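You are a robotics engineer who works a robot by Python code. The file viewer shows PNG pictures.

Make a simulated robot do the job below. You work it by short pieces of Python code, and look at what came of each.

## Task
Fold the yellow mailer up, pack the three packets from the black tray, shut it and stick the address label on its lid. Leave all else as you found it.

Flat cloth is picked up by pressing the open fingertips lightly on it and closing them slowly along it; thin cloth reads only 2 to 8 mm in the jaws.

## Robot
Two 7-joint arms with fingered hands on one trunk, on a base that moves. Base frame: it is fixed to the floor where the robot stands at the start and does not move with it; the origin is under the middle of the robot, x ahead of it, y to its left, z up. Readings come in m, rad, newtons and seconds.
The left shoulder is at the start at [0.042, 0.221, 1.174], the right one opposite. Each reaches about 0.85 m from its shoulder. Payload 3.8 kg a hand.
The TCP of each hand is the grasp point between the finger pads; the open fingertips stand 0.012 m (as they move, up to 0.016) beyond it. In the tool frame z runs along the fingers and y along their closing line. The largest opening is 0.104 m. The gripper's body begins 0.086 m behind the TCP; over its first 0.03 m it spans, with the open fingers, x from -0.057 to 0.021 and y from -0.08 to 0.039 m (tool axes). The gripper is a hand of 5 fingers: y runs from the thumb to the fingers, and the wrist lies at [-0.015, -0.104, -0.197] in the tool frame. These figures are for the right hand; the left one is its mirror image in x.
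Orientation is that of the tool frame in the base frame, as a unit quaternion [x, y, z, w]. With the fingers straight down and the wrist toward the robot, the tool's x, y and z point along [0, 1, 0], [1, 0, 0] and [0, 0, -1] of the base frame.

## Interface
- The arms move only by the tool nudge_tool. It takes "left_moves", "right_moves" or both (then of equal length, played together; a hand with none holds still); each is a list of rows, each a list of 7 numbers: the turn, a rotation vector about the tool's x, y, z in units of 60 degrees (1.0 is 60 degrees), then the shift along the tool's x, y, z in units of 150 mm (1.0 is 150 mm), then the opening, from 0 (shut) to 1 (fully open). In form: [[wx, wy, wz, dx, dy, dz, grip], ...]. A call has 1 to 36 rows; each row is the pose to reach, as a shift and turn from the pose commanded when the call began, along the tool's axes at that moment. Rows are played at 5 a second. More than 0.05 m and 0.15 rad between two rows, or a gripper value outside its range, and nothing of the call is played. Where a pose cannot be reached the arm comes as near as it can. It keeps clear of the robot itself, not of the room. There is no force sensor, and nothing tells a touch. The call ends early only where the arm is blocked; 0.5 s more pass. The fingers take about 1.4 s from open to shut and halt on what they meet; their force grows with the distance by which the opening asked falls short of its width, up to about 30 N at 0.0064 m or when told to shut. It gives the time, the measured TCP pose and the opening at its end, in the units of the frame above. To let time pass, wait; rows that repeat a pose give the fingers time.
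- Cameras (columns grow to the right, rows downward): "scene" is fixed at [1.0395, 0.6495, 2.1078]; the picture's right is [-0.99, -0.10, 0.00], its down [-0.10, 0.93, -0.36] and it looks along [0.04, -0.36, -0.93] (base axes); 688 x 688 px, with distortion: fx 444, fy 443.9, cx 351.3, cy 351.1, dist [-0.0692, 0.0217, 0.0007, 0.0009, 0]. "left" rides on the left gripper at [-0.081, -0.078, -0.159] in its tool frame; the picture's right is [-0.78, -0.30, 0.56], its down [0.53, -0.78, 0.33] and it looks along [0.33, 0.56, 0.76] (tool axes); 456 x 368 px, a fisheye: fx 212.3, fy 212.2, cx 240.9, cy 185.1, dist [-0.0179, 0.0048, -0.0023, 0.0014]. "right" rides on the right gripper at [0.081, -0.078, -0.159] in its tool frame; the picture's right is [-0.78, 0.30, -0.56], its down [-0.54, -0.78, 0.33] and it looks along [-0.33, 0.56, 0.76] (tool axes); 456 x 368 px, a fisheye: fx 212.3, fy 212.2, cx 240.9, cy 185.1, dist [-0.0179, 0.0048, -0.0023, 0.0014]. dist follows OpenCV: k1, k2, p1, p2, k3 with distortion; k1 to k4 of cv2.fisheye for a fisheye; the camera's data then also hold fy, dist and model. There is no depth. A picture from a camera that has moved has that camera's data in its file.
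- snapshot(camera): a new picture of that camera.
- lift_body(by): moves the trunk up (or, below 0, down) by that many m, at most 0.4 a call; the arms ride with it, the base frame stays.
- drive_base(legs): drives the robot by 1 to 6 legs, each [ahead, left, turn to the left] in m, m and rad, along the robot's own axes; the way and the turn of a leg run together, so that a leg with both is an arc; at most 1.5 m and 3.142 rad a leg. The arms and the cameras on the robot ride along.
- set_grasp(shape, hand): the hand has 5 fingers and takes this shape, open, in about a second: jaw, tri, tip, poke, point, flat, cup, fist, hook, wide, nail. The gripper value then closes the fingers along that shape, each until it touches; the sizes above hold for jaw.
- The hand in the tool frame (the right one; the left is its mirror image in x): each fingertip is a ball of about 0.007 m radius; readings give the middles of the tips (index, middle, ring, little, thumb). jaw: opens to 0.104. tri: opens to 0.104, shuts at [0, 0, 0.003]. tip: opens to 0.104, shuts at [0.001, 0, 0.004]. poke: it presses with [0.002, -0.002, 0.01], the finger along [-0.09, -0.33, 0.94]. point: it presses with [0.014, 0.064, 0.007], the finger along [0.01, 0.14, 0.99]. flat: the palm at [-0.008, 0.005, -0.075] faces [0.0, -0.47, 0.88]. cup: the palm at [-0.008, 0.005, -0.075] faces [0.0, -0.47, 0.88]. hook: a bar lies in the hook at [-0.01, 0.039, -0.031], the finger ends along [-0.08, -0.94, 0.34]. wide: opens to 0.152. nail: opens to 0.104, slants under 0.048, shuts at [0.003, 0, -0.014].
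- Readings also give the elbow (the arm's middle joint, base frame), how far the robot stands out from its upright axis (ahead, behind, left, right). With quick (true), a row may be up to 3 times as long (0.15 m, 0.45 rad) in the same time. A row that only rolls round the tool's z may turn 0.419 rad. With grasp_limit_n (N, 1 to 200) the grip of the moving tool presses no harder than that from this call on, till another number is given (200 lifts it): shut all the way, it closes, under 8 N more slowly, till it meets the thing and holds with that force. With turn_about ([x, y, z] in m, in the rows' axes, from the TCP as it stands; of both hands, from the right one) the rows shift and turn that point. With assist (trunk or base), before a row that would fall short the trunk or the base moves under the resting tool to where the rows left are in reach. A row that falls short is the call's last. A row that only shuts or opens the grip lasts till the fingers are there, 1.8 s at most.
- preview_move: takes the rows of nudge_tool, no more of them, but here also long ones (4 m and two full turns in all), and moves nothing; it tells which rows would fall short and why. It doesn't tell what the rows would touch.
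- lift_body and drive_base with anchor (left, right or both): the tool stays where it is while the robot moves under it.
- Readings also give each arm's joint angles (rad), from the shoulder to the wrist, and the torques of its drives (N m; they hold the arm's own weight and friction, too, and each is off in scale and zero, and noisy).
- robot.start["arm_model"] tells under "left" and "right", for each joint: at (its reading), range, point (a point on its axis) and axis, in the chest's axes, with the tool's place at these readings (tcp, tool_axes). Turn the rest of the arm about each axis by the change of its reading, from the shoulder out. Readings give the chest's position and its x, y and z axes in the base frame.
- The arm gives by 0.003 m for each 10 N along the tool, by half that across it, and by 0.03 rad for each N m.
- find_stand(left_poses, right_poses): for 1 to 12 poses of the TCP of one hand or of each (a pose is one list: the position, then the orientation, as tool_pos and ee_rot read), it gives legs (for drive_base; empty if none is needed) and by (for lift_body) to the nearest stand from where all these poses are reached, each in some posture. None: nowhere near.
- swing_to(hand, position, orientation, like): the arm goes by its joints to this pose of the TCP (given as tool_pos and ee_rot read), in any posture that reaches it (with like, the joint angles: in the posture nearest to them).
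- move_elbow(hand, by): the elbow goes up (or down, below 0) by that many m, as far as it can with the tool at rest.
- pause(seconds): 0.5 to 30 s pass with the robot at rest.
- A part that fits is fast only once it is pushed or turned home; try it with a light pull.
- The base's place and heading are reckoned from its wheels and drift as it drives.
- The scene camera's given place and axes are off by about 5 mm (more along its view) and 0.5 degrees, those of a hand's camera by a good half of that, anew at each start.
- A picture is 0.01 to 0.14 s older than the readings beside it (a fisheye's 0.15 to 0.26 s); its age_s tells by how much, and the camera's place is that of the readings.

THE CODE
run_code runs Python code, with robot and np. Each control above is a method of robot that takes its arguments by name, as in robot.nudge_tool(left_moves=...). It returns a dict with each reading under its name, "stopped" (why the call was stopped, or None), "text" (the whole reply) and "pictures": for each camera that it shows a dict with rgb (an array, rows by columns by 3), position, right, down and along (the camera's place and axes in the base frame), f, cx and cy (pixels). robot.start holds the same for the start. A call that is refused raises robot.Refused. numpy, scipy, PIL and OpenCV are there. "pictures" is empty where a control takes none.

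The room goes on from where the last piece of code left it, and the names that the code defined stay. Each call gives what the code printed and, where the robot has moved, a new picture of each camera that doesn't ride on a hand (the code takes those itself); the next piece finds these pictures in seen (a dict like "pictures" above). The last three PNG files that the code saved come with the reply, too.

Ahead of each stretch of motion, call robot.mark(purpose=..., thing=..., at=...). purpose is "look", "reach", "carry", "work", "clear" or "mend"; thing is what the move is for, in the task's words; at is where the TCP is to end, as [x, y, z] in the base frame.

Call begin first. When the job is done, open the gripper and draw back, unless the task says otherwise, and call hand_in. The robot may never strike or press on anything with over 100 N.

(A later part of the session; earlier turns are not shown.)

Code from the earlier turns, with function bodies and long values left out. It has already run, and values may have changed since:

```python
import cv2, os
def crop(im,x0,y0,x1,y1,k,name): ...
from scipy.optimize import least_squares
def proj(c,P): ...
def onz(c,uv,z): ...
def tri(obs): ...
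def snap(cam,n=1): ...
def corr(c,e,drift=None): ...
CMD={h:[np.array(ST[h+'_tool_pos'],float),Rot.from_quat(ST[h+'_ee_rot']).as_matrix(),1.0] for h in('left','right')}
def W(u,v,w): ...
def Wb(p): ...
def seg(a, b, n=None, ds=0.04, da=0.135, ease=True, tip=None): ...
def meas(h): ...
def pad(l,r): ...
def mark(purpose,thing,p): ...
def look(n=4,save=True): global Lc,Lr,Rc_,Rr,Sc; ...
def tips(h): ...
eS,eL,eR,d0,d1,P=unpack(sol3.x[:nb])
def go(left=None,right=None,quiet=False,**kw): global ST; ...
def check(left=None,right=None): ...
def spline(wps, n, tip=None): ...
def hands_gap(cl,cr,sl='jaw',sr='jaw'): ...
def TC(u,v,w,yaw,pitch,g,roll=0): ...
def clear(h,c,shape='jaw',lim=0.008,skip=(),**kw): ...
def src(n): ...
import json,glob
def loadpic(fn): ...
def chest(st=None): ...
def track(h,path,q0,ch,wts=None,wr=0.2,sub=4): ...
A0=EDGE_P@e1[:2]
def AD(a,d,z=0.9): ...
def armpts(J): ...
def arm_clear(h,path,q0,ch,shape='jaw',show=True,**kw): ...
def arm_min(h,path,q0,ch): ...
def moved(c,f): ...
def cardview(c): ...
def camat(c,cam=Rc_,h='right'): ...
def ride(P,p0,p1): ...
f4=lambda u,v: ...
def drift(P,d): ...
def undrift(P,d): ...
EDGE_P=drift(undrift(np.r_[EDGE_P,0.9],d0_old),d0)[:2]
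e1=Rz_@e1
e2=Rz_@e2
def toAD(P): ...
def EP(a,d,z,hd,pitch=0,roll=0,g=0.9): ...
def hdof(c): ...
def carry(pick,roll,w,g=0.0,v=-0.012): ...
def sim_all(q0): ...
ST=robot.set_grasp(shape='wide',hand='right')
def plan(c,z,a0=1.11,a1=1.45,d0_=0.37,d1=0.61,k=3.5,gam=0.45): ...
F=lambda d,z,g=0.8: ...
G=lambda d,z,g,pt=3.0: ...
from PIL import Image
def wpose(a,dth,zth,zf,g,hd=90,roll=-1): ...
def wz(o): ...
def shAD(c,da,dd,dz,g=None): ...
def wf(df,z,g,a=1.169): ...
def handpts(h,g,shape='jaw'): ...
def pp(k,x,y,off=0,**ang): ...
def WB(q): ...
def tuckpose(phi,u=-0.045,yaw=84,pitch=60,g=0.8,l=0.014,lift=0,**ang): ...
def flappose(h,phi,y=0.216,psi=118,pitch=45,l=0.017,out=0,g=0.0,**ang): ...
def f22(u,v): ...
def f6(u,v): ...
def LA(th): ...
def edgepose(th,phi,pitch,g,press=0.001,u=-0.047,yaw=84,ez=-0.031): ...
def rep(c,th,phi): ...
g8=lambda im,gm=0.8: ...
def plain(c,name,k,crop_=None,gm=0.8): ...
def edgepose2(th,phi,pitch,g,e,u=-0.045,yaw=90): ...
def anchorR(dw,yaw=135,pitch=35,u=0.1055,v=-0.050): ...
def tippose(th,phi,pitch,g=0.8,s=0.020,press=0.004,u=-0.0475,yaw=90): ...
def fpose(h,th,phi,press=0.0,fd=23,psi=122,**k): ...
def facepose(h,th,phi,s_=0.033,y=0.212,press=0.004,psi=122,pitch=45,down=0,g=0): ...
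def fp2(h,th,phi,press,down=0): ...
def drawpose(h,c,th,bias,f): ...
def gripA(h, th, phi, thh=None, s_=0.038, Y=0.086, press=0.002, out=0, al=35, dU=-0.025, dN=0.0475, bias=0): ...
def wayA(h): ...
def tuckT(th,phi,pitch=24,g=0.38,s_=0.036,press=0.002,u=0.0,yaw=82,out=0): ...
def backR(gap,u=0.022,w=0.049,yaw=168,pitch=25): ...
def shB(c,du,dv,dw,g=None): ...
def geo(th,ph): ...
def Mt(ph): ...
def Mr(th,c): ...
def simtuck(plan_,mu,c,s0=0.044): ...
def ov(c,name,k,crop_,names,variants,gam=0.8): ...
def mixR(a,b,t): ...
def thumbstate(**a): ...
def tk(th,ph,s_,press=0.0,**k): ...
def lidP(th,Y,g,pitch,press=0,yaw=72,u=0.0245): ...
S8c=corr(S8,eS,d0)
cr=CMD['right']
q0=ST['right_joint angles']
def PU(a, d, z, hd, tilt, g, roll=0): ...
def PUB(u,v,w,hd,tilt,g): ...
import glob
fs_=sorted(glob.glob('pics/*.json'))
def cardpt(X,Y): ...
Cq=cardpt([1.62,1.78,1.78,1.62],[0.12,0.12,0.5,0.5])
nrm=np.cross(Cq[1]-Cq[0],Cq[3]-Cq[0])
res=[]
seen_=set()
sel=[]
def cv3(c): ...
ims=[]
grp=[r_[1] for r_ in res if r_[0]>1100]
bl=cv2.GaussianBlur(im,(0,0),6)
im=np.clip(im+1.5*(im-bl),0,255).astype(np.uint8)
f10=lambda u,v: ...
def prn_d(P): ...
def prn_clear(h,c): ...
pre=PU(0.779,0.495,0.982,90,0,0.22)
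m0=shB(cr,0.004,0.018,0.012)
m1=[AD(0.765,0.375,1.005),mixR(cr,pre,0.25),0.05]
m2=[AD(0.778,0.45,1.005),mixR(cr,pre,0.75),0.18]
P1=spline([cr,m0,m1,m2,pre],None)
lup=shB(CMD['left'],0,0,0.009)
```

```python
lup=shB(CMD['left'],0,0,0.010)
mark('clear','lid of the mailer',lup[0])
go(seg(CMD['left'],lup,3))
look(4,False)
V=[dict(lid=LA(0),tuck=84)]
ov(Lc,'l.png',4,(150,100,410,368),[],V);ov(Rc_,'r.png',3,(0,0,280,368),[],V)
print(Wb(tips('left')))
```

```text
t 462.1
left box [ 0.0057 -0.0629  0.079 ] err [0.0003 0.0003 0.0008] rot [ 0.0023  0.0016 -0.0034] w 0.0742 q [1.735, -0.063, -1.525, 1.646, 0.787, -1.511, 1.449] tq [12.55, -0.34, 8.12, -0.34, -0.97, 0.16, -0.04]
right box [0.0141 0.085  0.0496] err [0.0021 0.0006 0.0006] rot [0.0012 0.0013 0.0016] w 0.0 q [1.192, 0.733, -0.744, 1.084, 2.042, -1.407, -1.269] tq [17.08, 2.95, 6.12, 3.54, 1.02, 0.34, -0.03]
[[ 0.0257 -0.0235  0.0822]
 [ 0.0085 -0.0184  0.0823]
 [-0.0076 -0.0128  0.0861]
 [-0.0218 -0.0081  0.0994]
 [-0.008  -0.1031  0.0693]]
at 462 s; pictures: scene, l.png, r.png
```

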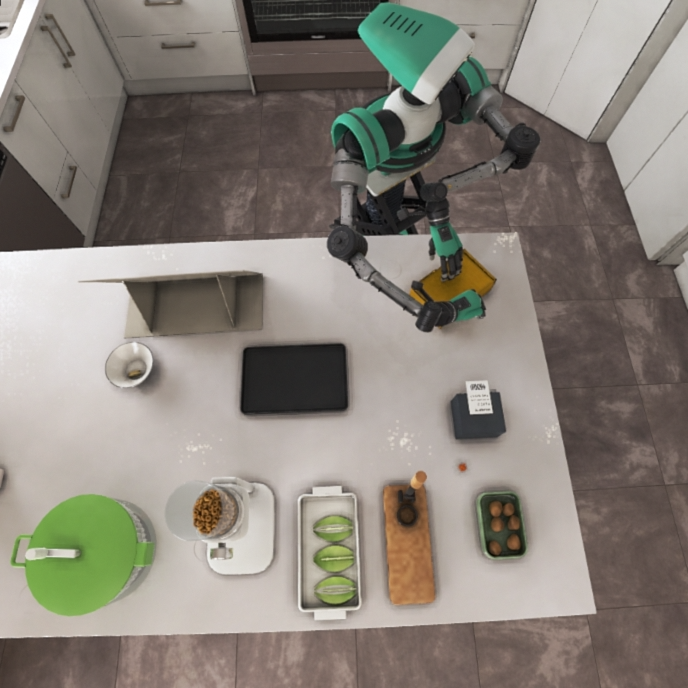

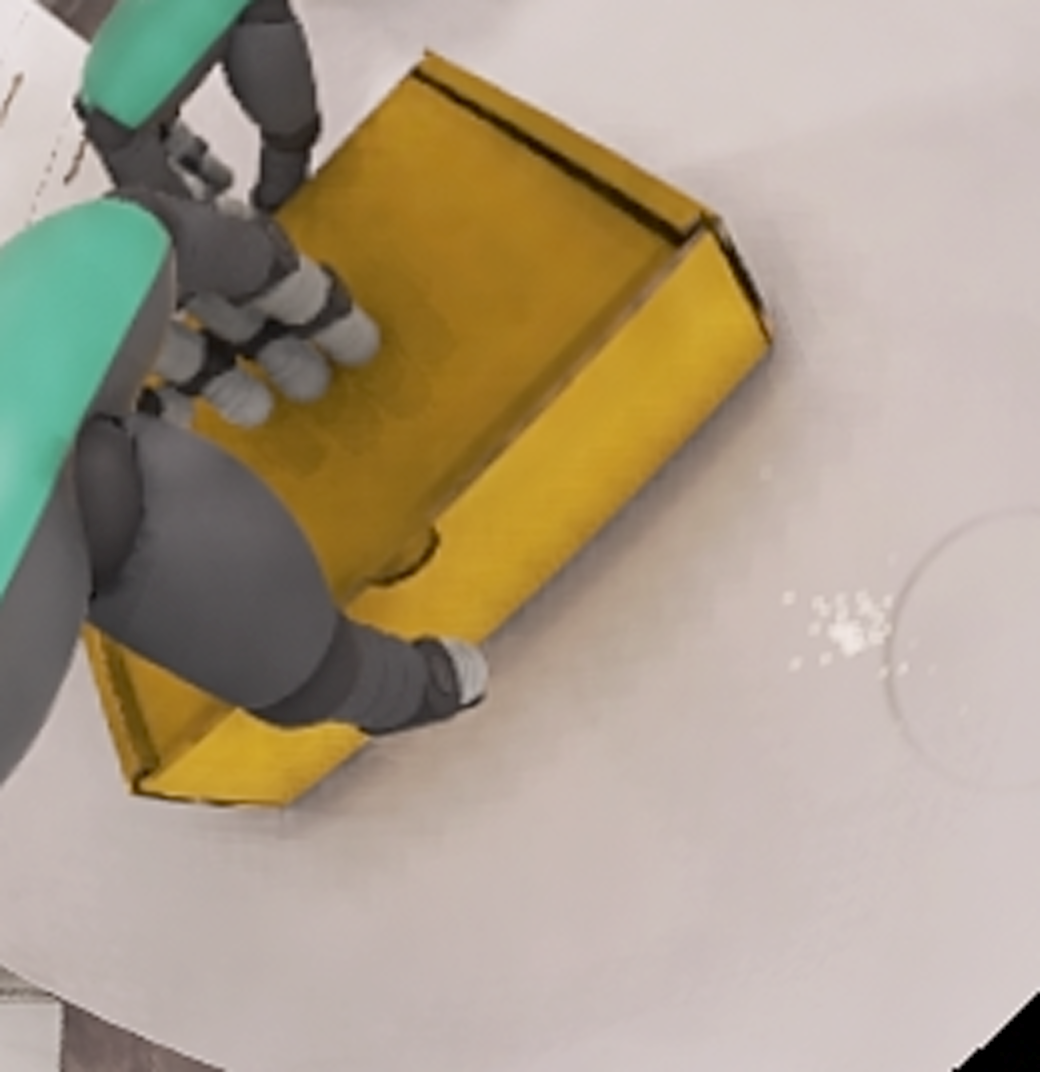

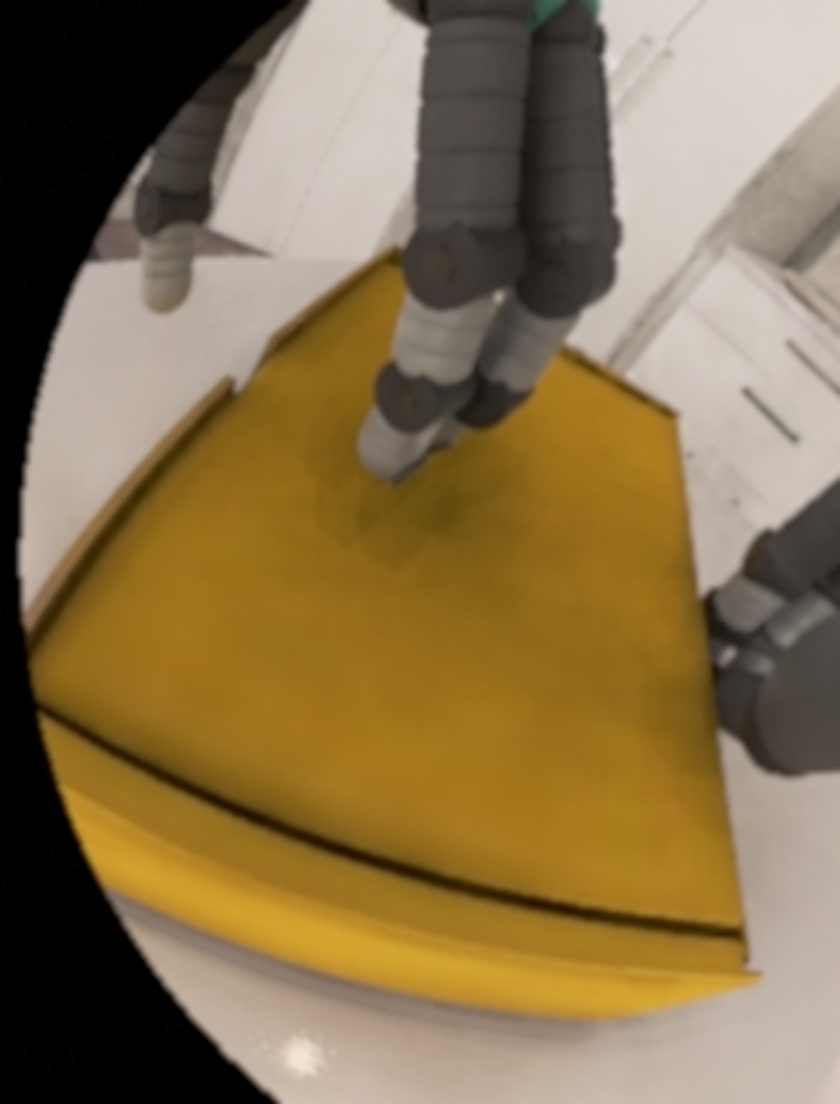

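```python
def bodypts(h,c,J):
    n,P,r=armpts(J);n2,P2,r2=handpts(h,c[2]);return np.r_[n,n2],np.r_[P,c[0]+P2@c[1].T],np.r_[r,r2]
def arms_gap(pl,pr,show=True):
    pl,pr=pad(pl,pr);ol=track('left',pl,ST['left_joint angles'],chest());orr=track('right',pr,ST['right_joint angles'],chest());out=[]
    for a,b,x,y in zip(pl,pr,ol,orr):
        n1,P1_,r1=bodypts('left',a,x[1]);n2,P2_,r2=bodypts('right',b,y[1]);D=np.linalg.norm(P1_[:,None]-P2_[None],axis=2)-r1[:,None]-r2[None];i,j=np.unravel_index(D.argmin(),D.shape);out.append('%s-%s %.0f'%(n1[i],n2[j],D.min()*1000))
    return out
cl=CMD['left'];cr=CMD['right']
lw=TC(-0.085,0.02,0.11,5,25,0.0)
l1=[W(-0.015,-0.058,0.105),mixR(cl,lw,0.15),0.55]
PL=spline([cl,l1,lw],None);print(len(PL))
P1=spline([cr,m0,m1,m2,pre],None)
for c in PL: print(np.round(Wb(c[0]),3),clear('left',c,lim=0.02))
print(arms_gap(PL,P1))
arm_clear('left',PL,ST['left_joint angles'],chest());print(check(PL,P1))
```

```text
11
[-0.003 -0.062  0.091] []
[-0.016 -0.058  0.105] []
[-0.024 -0.049  0.106] []
[-0.033 -0.04   0.107] []
[-0.042 -0.032  0.108] []
[-0.05  -0.023  0.109] []
[-0.059 -0.013  0.109] []
[-0.067 -0.004  0.11 ] []
[-0.075  0.006  0.11 ] []
[-0.082  0.016  0.11 ] []
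[-0.085  0.02   0.11 ] []
['middle-palm 87', 'middle-palm 100', 'middle-index 104', 'middle-index 107', 'middle-index 108', 'middle-index 109', 'ring-index 110', 'ring-index 110', 'ring-palm 111', 'ring-middle 113', 'ring-middle 115', 'ring-middle 119', 'middle-wrist 107', 'middle-wrist 91', 'middle-wrist 75', 'ring-wrist 60', 'middle-wrist 47', 'middle-wrist 36', 'middle-wrist 33']
{'arm-table': '183 wrist@10', 'arm-card': '501 wrist@0', 'hand-card': '438 cam@0', 'arm-box': '157 wrist@5', 'hand-box': '22 middle@0'} Jmargin 0.40 J2@0 err 0.0000 elbow end [ 0.48 -0.23  1.09] q [ 1.5   0.46 -1.25  1.51  1.89 -0.81 -0.61]
True
at 462 s; pictures: scene
```

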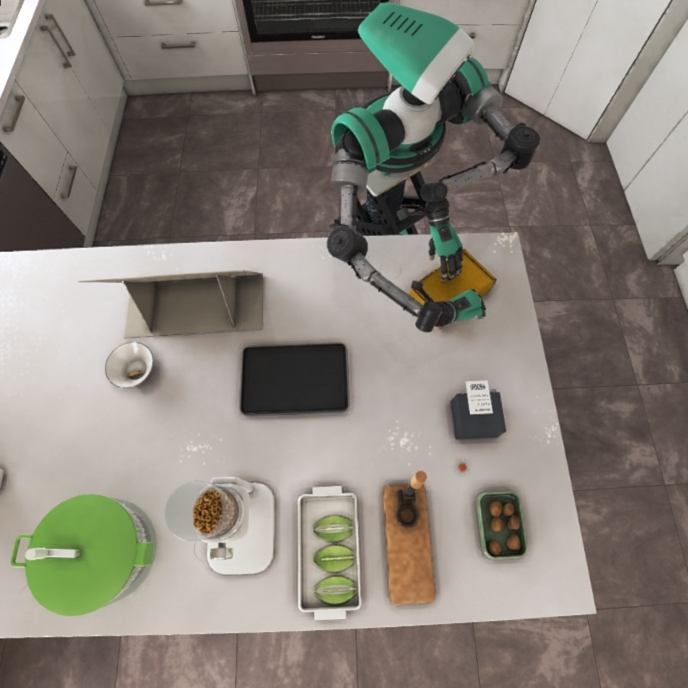

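```python
lw=TC(-0.12,0.015,0.11,5,25,0.0)
l1=[W(-0.018,-0.058,0.105),mixR(cl,lw,0.15),0.55]
PL=spline([cl,l1,lw],13)
print(arms_gap(PL,P1)[-4:])
if check(PL,P1):
    mark('reach','address label',pre[0])
    go(PL,P1)
    look(6,True)
    print(np.round(toAD(tips('right')),4),ST['right_fingertips'])
```

```text
['middle-wrist 92', 'middle-wrist 79', 'middle-wrist 69', 'middle-wrist 65']
t 466.4
left box [-0.1201  0.015   0.11  ] err [-0.0001  0.      0.    ] rot [0.0011 0.0029 0.0018] w 0.0 q [1.48, 0.564, -1.239, 1.59, 1.927, -0.82, -0.632] tq [14.52, 0.59, 8.12, 1.64, 0.47, 0.86, 0.0]
right box [0.1489 0.2266 0.0812] err [ 0.0002  0.0016 -0.0008] rot [ 0.     -0.      0.0003] w 0.0328 q [1.632, 0.616, -1.583, 1.201, 0.614, -1.213, -1.737] tq [18.84, 0.58, 6.79, 0.55, -0.73, 0.19, -0.13]
[[0.7837 0.5002 0.9584]
 [0.7673 0.5006 0.9577]
 [0.7495 0.4973 0.9572]
 [0.7355 0.4843 0.9547]
 [0.7782 0.4993 1.0044]] [[0.0055, 0.0228, 0.0038], [-0.0109, 0.0235, 0.0042], [-0.0287, 0.024, 0.0009], [-0.0427, 0.0265, -0.0121], [0.0, -0.0232, 0.0029]]
at 466 s; pictures: scene, l.png, r.png, a.png
```

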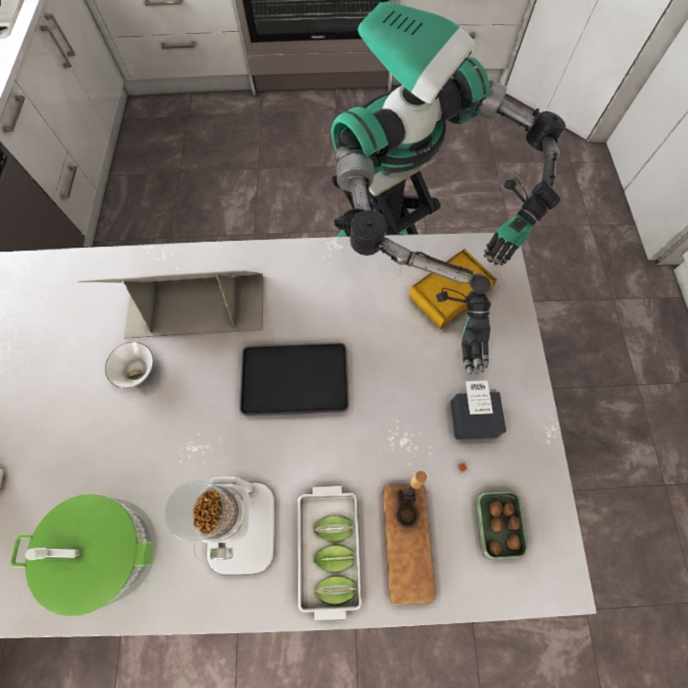

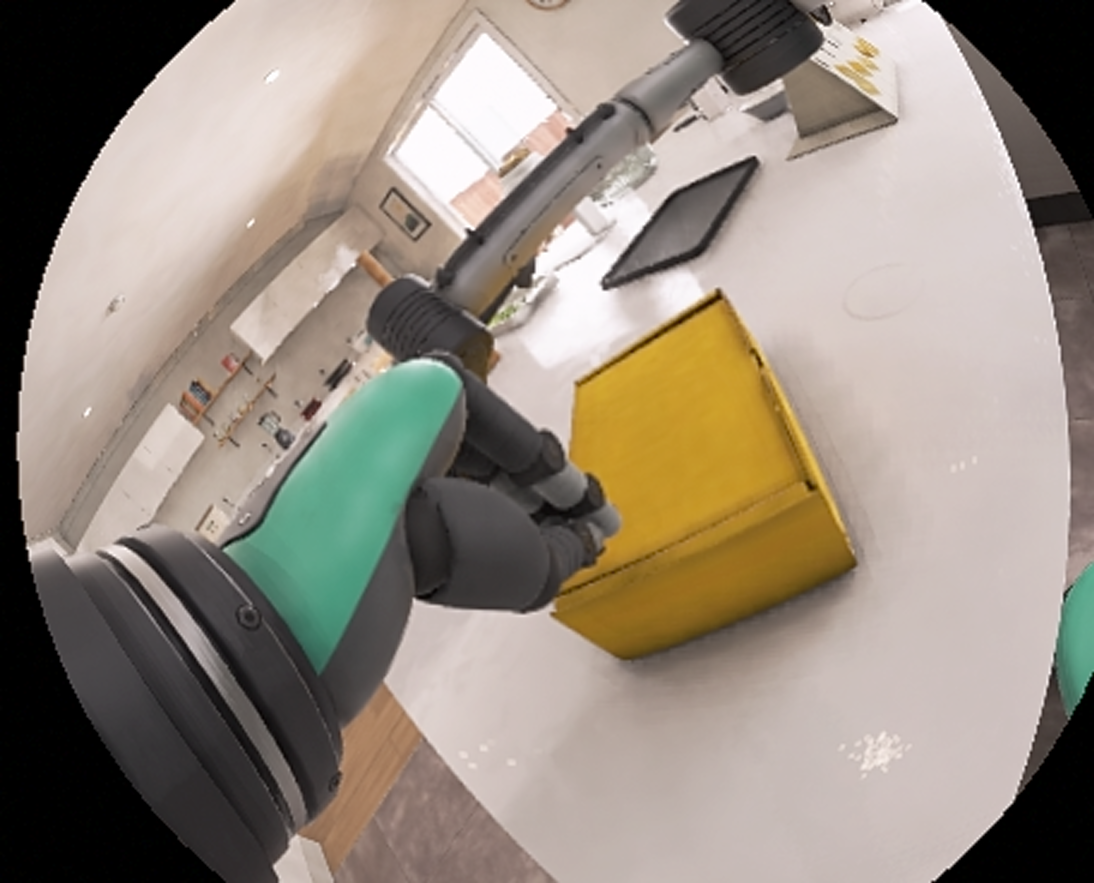

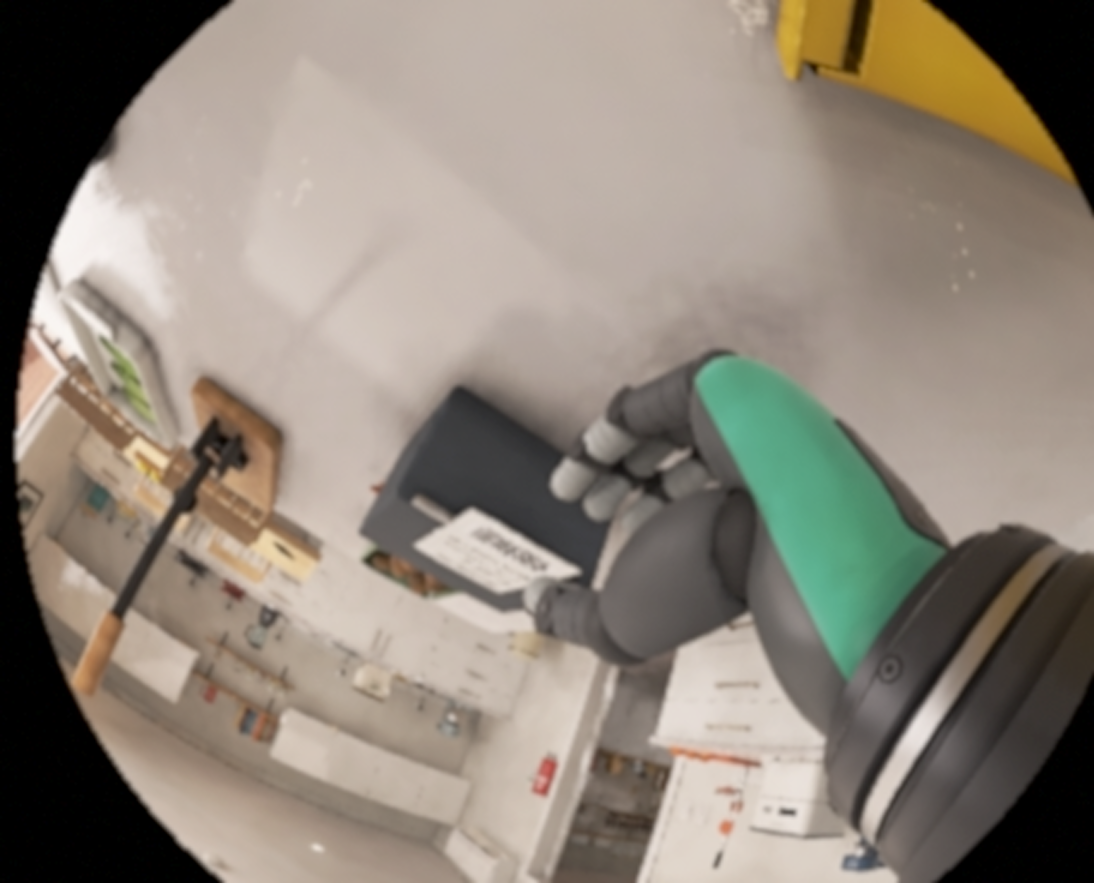

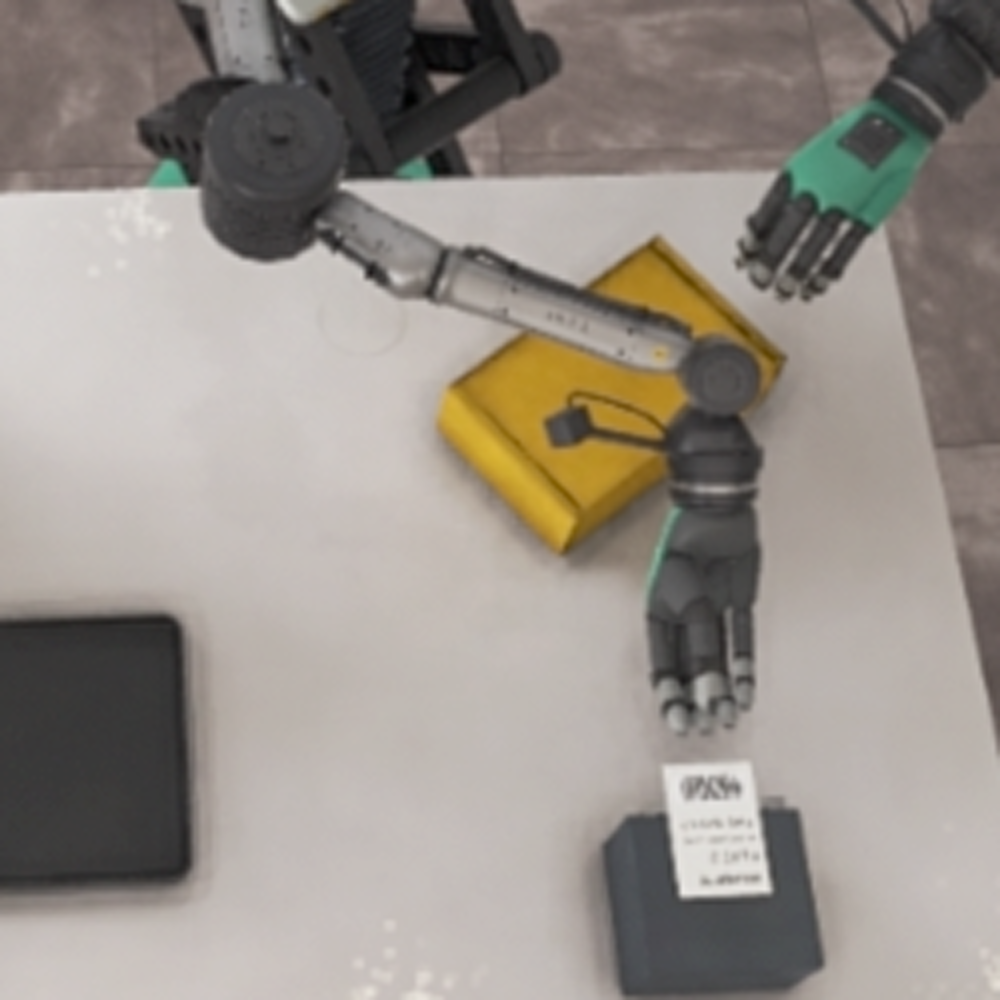

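```python
R8=snap('right',10);R8c=corr(R8,eR)
x0,y0,k=140,170,8
o=cv2.resize(R8['rgb'][y0:y0+110,x0:x0+130],None,fx=k,fy=k,interpolation=cv2.INTER_CUBIC);o=(255*(o/255.)**0.8).astype(np.uint8)
for z,col in((0.977,(0,60,255)),(0.970,(255,0,0))):
    P=np.array([onz(S8c,f10(*p),z)[0] for p in((306,160),(527,152),(582,486),(349,497))])
    uv=(proj(R8c,P)-[x0,y0]+.5)*k-.5;cv2.polylines(o,[np.round(uv*8).astype(np.int32)],True,col,1,cv2.LINE_AA,3)
Image.fromarray(o).save('r.png');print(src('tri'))
```

```text
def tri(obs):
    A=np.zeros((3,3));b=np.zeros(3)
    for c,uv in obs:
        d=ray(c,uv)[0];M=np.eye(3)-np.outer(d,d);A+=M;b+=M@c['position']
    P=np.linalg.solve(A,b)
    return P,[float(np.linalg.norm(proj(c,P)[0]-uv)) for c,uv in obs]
at 466 s; pictures: r.png
```

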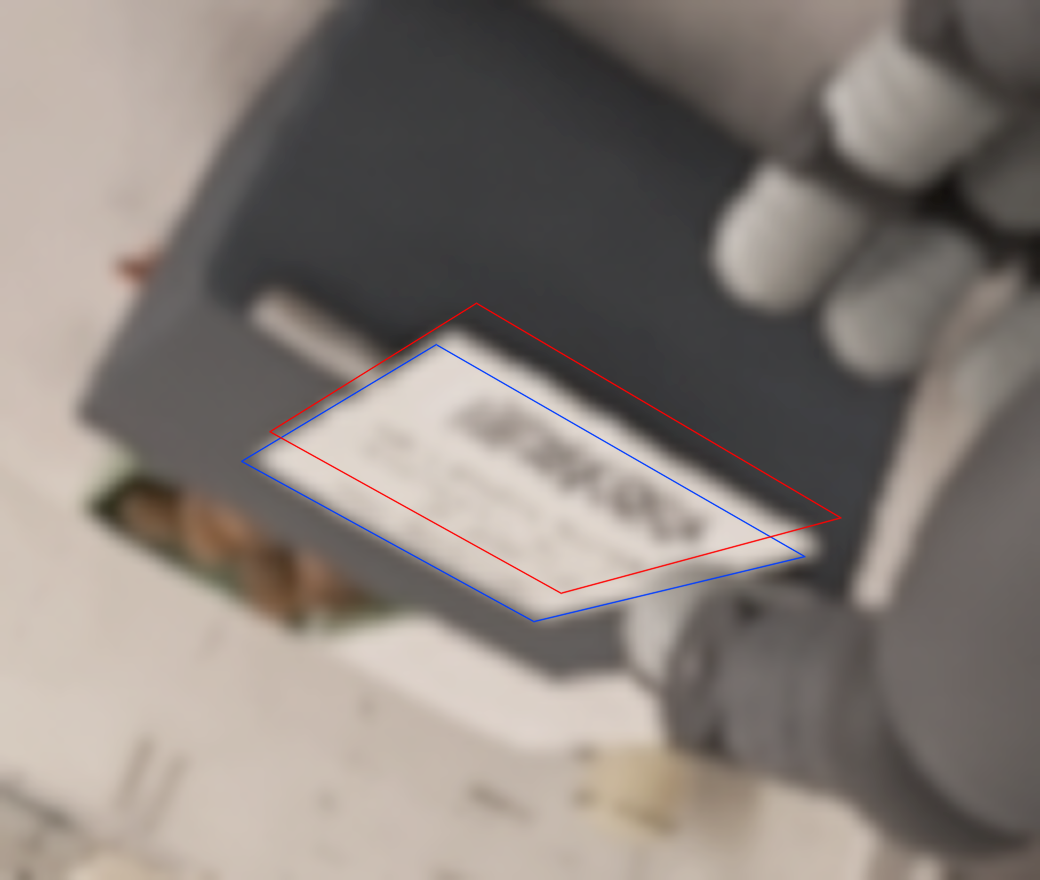

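```python
g8_=lambda u,v: np.array([140+(u+.5)/8-.5,170+(v+.5)/8-.5])
ro=[g8_(452,323),g8_(832,547),g8_(538,620),g8_(250,460)];so=[f10(*p) for p in((306,160),(527,152),(582,486),(349,497))]
for a,b in zip(ro,so):
    P,e=tri([(R8c,a),(S8c,b)]);print(np.round(toAD(P),4),np.round(e,1))
def labpts(x,w=0.0612,l=0.0925):
    a,d,z,yaw,sl=x;c,s=np.cos(yaw),np.sin(yaw)
    return np.array([AD(a+c*i*w/2-s*j*l,d+s*i*w/2+c*j*l,z+sl*j*l) for i,j in((1,0),(-1,0),(-1,1),(1,1))])
for nm,fn,x0_ in(('flat, hand cam',lambda x:(proj(R8c,labpts([*x,0]))-ro).ravel(),[0.779,0.535,0.975,0]),('both',lambda x:np.r_[(proj(R8c,labpts(x))-ro).ravel(),0.7*(proj(S8c,labpts(x))-so).ravel()],[0.779,0.535,0.975,0,0])):
    s=least_squares(fn,x0_);print(nm,np.round(s.x,4),np.round(s.fun,1))
# the fingertips as a check on the hand camera
print(np.round((proj(R8c,tips('right'))-[140,170]+.5)*8-.5))
```

```text
[0.8083 0.5346 0.9737] [0.2 0.1]
[0.7465 0.5343 0.974 ] [0.9 0.4]
[0.747  0.6276 0.9764] [0.2 0.1]
[0.8087 0.6279 0.976 ] [0.4 0.2]
flat, hand cam [0.7797 0.5276 0.9775 0.0014] [-0.4  0.6  0.1  0.3  0.6 -0.5 -0.2 -0.8]
both [ 0.7774  0.5341  0.9742 -0.0033  0.0255] [ 0.4  0.5 -0.8 -0.6  0.  -0.1  0.1  0.1  0.  -0.2  0.2 -0.2  0.  -0.3  0.2 -0.4]
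[[ 785.  250.]
 [ 889.  313.]
 [1011.  372.]
 [1162.  382.]
 [ 703.  615.]]
at 466 s; pictures: none, as the robot has not moved
```

```python
gr=PU(0.7785,0.544,0.9757,90,0,0.12)
P=seg(CMD['right'],gr,5)
print(check(None,P),prn_clear('right',gr))
mark('reach','address label',gr[0])
go(None,P)
R8=snap('right',8);R8c=corr(R8,eR);S9=snap('scene',4)
x0,y0,k=170,150,8
o=cv2.resize(R8['rgb'][y0:y0+120,x0:x0+130],None,fx=k,fy=k,interpolation=cv2.INTER_CUBIC);o=(255*(o/255.)**0.8).astype(np.uint8)
LB=labpts([0.7774,0.5341,0.9742,-0.0033,0.0255])
uv=(proj(R8c,LB)-[x0,y0]+.5)*k-.5;cv2.polylines(o,[np.round(uv*8).astype(np.int32)],True,(0,60,255),1,cv2.LINE_AA,3)
Image.fromarray(o).save('r.png');crop(S9['rgb'],435,350,525,440,10,'a.png')
print(np.round(toAD(tips('right')),4))
```

```text
True middle-prn 3
t 468.0
left box [-0.1203  0.0151  0.1099] err [-0.0003  0.0001 -0.0001] rot [0.0011 0.0029 0.0018] w 0.0 q [1.48, 0.564, -1.239, 1.59, 1.927, -0.82, -0.632] tq [14.69, 0.23, 8.35, 1.65, 0.53, 0.78, -0.01]
right box [0.1786 0.2644 0.0755] err [ 0.0006  0.0001 -0.0002] rot [-0.0001  0.002  -0.001 ] w 0.0213 q [1.616, 0.496, -1.562, 0.885, 0.654, -1.058, -1.868] tq [20.01, 0.62, 5.63, 0.52, -0.82, 0.4, -0.06]
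[[0.7847 0.5486 0.9592]
 [0.768  0.5487 0.9587]
 [0.7513 0.5452 0.9597]
 [0.7368 0.5327 0.9569]
 [0.7793 0.546  0.993 ]]
at 468 s; pictures: scene, r.png, a.png
```

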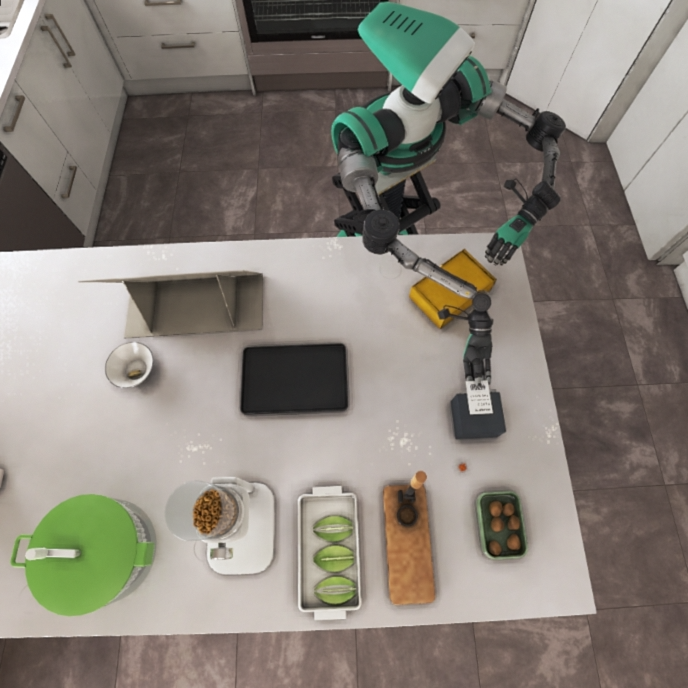

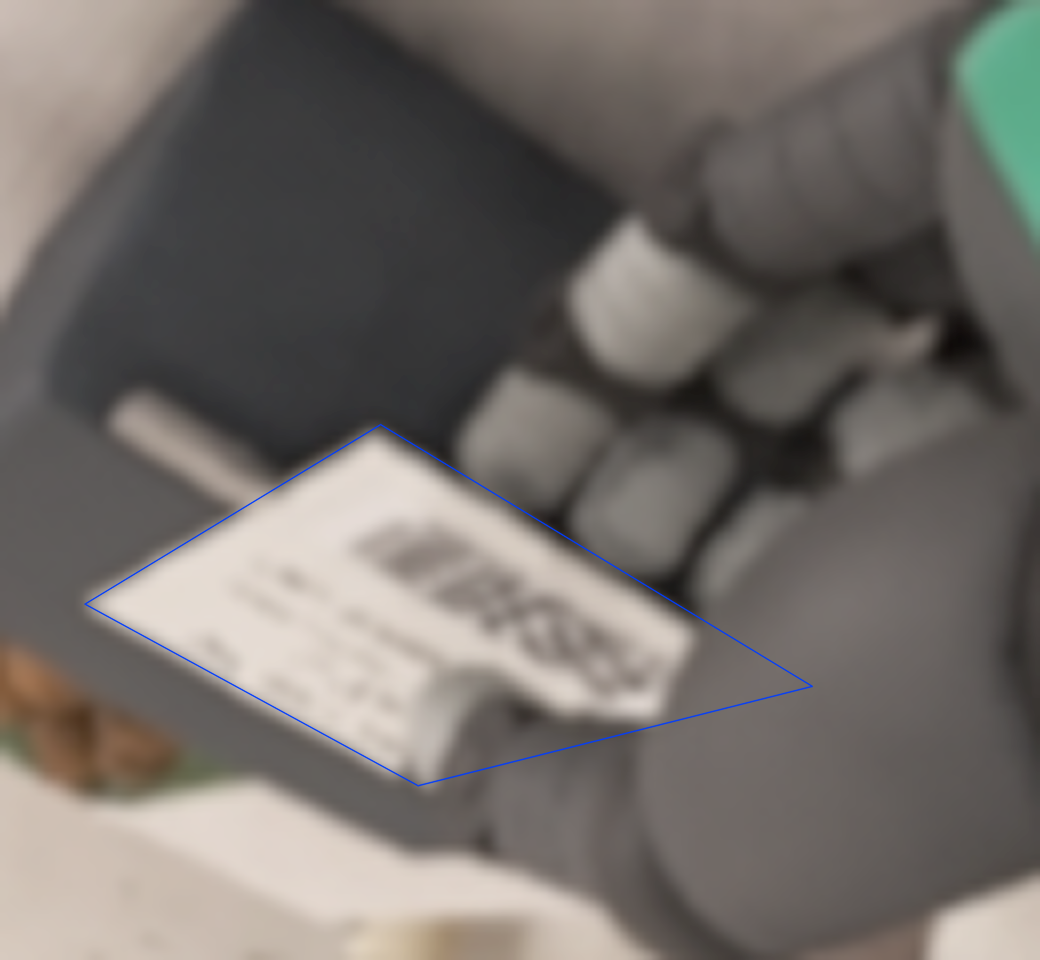

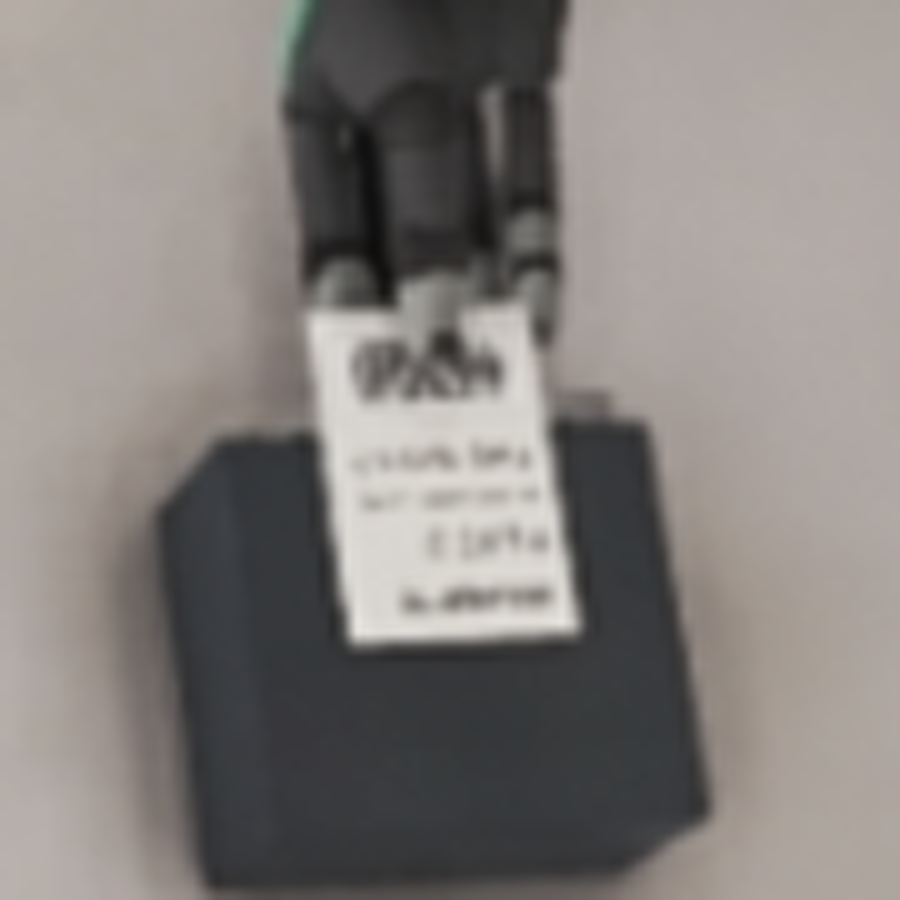

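```python
cg=[gr[0],gr[1],0.0]
mark('reach','address label',gr[0])
go(None,[cg],grasp_limit_n=8)
def labview(LBp=None,x0=170,y0=150,k=8,w=130,h=120,n=6):
    global R8,R8c
    R8=snap('right',n);R8c=corr(R8,eR)
    o=cv2.resize(R8['rgb'][y0:y0+h,x0:x0+w],None,fx=k,fy=k,interpolation=cv2.INTER_CUBIC);o=(255*(o/255.)**0.8).astype(np.uint8)
    if LBp is not None:
        uv=(proj(R8c,LBp)-[x0,y0]+.5)*k-.5;cv2.polylines(o,[np.round(uv*8).astype(np.int32)],True,(0,60,255),1,cv2.LINE_AA,3)
    Image.fromarray(o).save('r.png')
labview(LB);S9=snap('scene',4);crop(S9['rgb'],435,350,525,440,10,'a.png')
print(np.round(toAD(tips('right')),4),ST['right_fingertips'])
```

```text
t 469.9
left box [-0.1191  0.0152  0.109 ] err [ 0.0009  0.0002 -0.001 ] rot [-0.0015  0.0038  0.0012] w 0.0 q [1.478, 0.564, -1.239, 1.59, 1.927, -0.82, -0.632] tq [14.89, 0.48, 8.59, 1.75, 0.48, 0.87, -0.04]
right box [0.1789 0.2641 0.0754] err [ 0.0009 -0.0002 -0.0003] rot [ 0.0008  0.0031 -0.0024] w 0.0 q [1.618, 0.497, -1.562, 0.888, 0.653, -1.061, -1.868] tq [20.18, -1.21, 5.41, 1.75, -0.53, 0.38, -0.04]
[[0.7838 0.5483 0.9705]
 [0.7667 0.5481 0.9703]
 [0.7529 0.5449 0.9748]
 [0.737  0.5328 0.975 ]
 [0.7792 0.5469 0.9811]] [[0.0045, 0.0049, 0.0039], [-0.0126, 0.0051, 0.0037], [-0.0265, 0.0007, 0.0005], [-0.0423, 0.0005, -0.0117], [-0.0002, -0.0057, 0.0025]]
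at 470 s; pictures: scene, r.png, a.png
```

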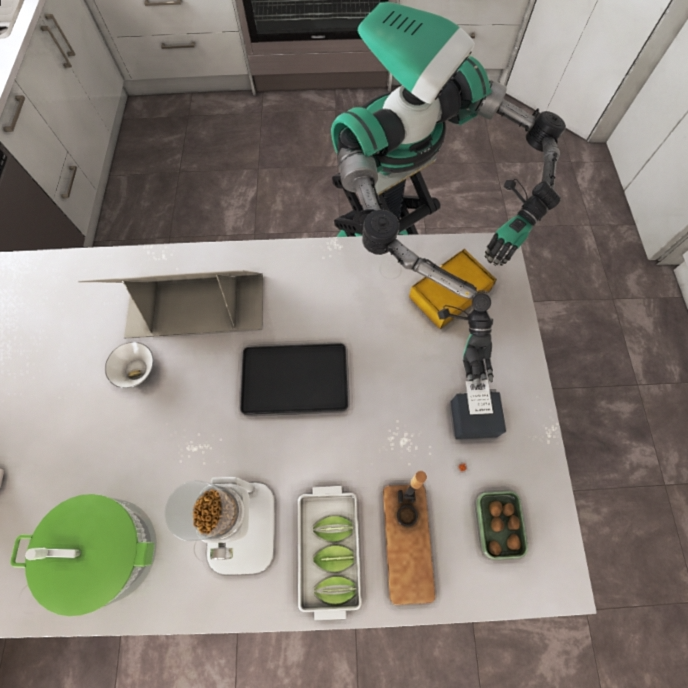

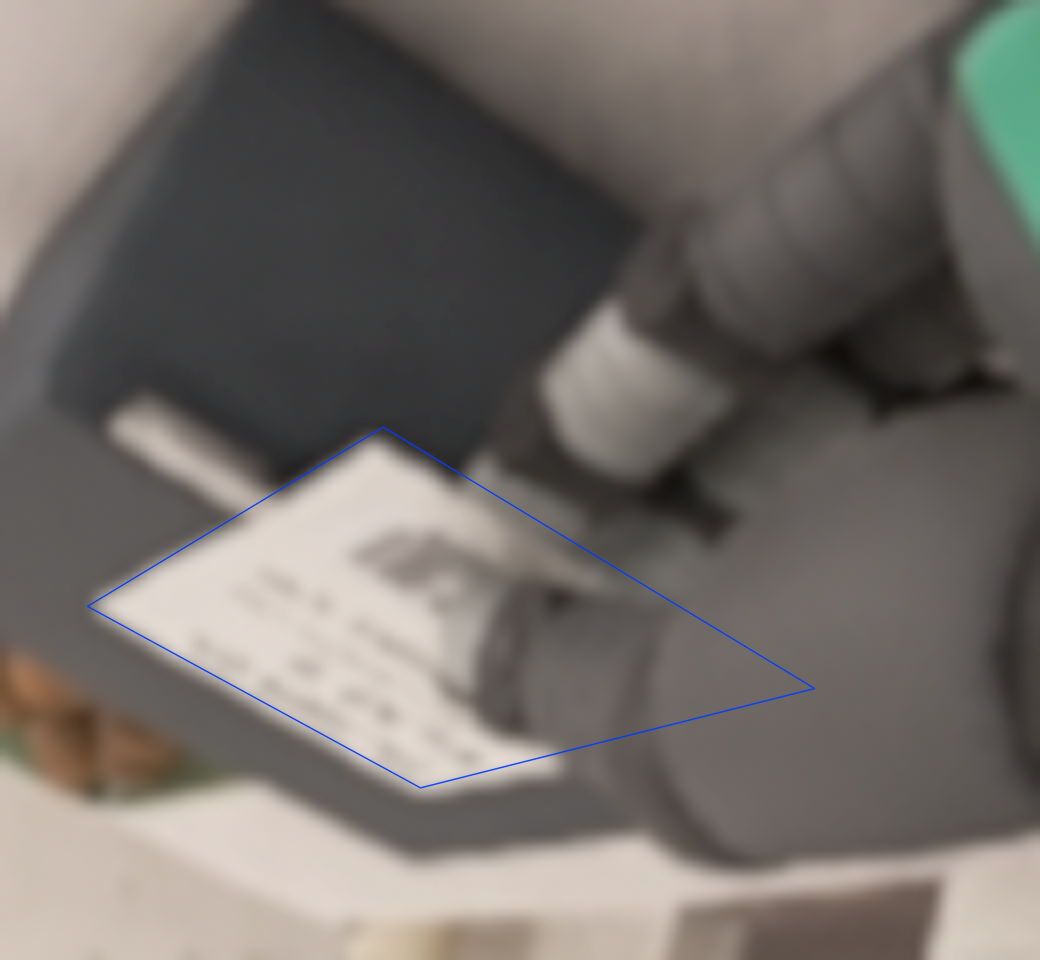

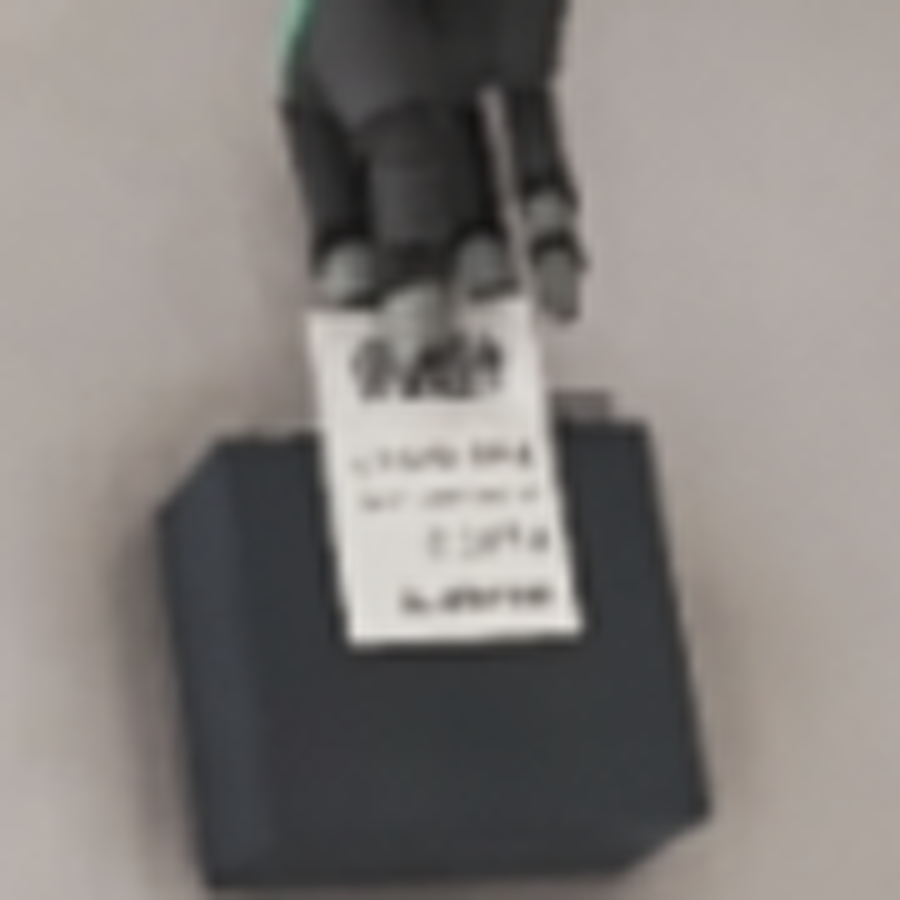

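```python
p0,R0=meas('right');LT=(LB-p0)@R0   # label corners in the tool frame
print(np.round(LT,4))
e1_=PU(0.7785,0.532,0.992,90,0,0)
mark('carry','address label',e1_[0])
go(None,seg(cg,e1_,5))
p,R=meas('right');labview(p+LT@R.T);S9=snap('scene',4);crop(S9['rgb'],435,350,525,440,10,'a.png')
print(np.round(toAD(tips('right')),4),ST['right_fingertips'])
```

```text
[[ 0.0287  0.0011 -0.0103]
 [-0.0325  0.0013 -0.0103]
 [-0.0324 -0.0012  0.0822]
 [ 0.0288 -0.0013  0.0822]]
t 472.1
left box [-0.1192  0.0156  0.1089] err [ 0.0008  0.0006 -0.0011] rot [0.0011 0.0029 0.0018] w 0.0 q [1.477, 0.562, -1.241, 1.59, 1.927, -0.82, -0.635] tq [14.19, 0.88, 8.57, 1.79, 0.48, 0.84, 0.01]
right box [0.1711 0.2549 0.0909] err [ 0.0005  0.0001 -0.0011] rot [-0.0001  0.002  -0.001 ] w 0.0 q [1.653, 0.538, -1.587, 0.986, 0.67, -1.114, -1.84] tq [19.48, -0.19, 5.87, -0.44, -0.77, 0.31, -0.04]
[[0.7833 0.5363 0.986 ]
 [0.7662 0.5361 0.9858]
 [0.7523 0.5329 0.9902]
 [0.7365 0.5207 0.9905]
 [0.7786 0.5349 0.9966]] [[0.0045, 0.0049, 0.0039], [-0.0126, 0.0051, 0.0037], [-0.0265, 0.0007, 0.0005], [-0.0423, 0.0005, -0.0117], [-0.0002, -0.0057, 0.0025]]
at 472 s; pictures: scene, r.png, a.png
```

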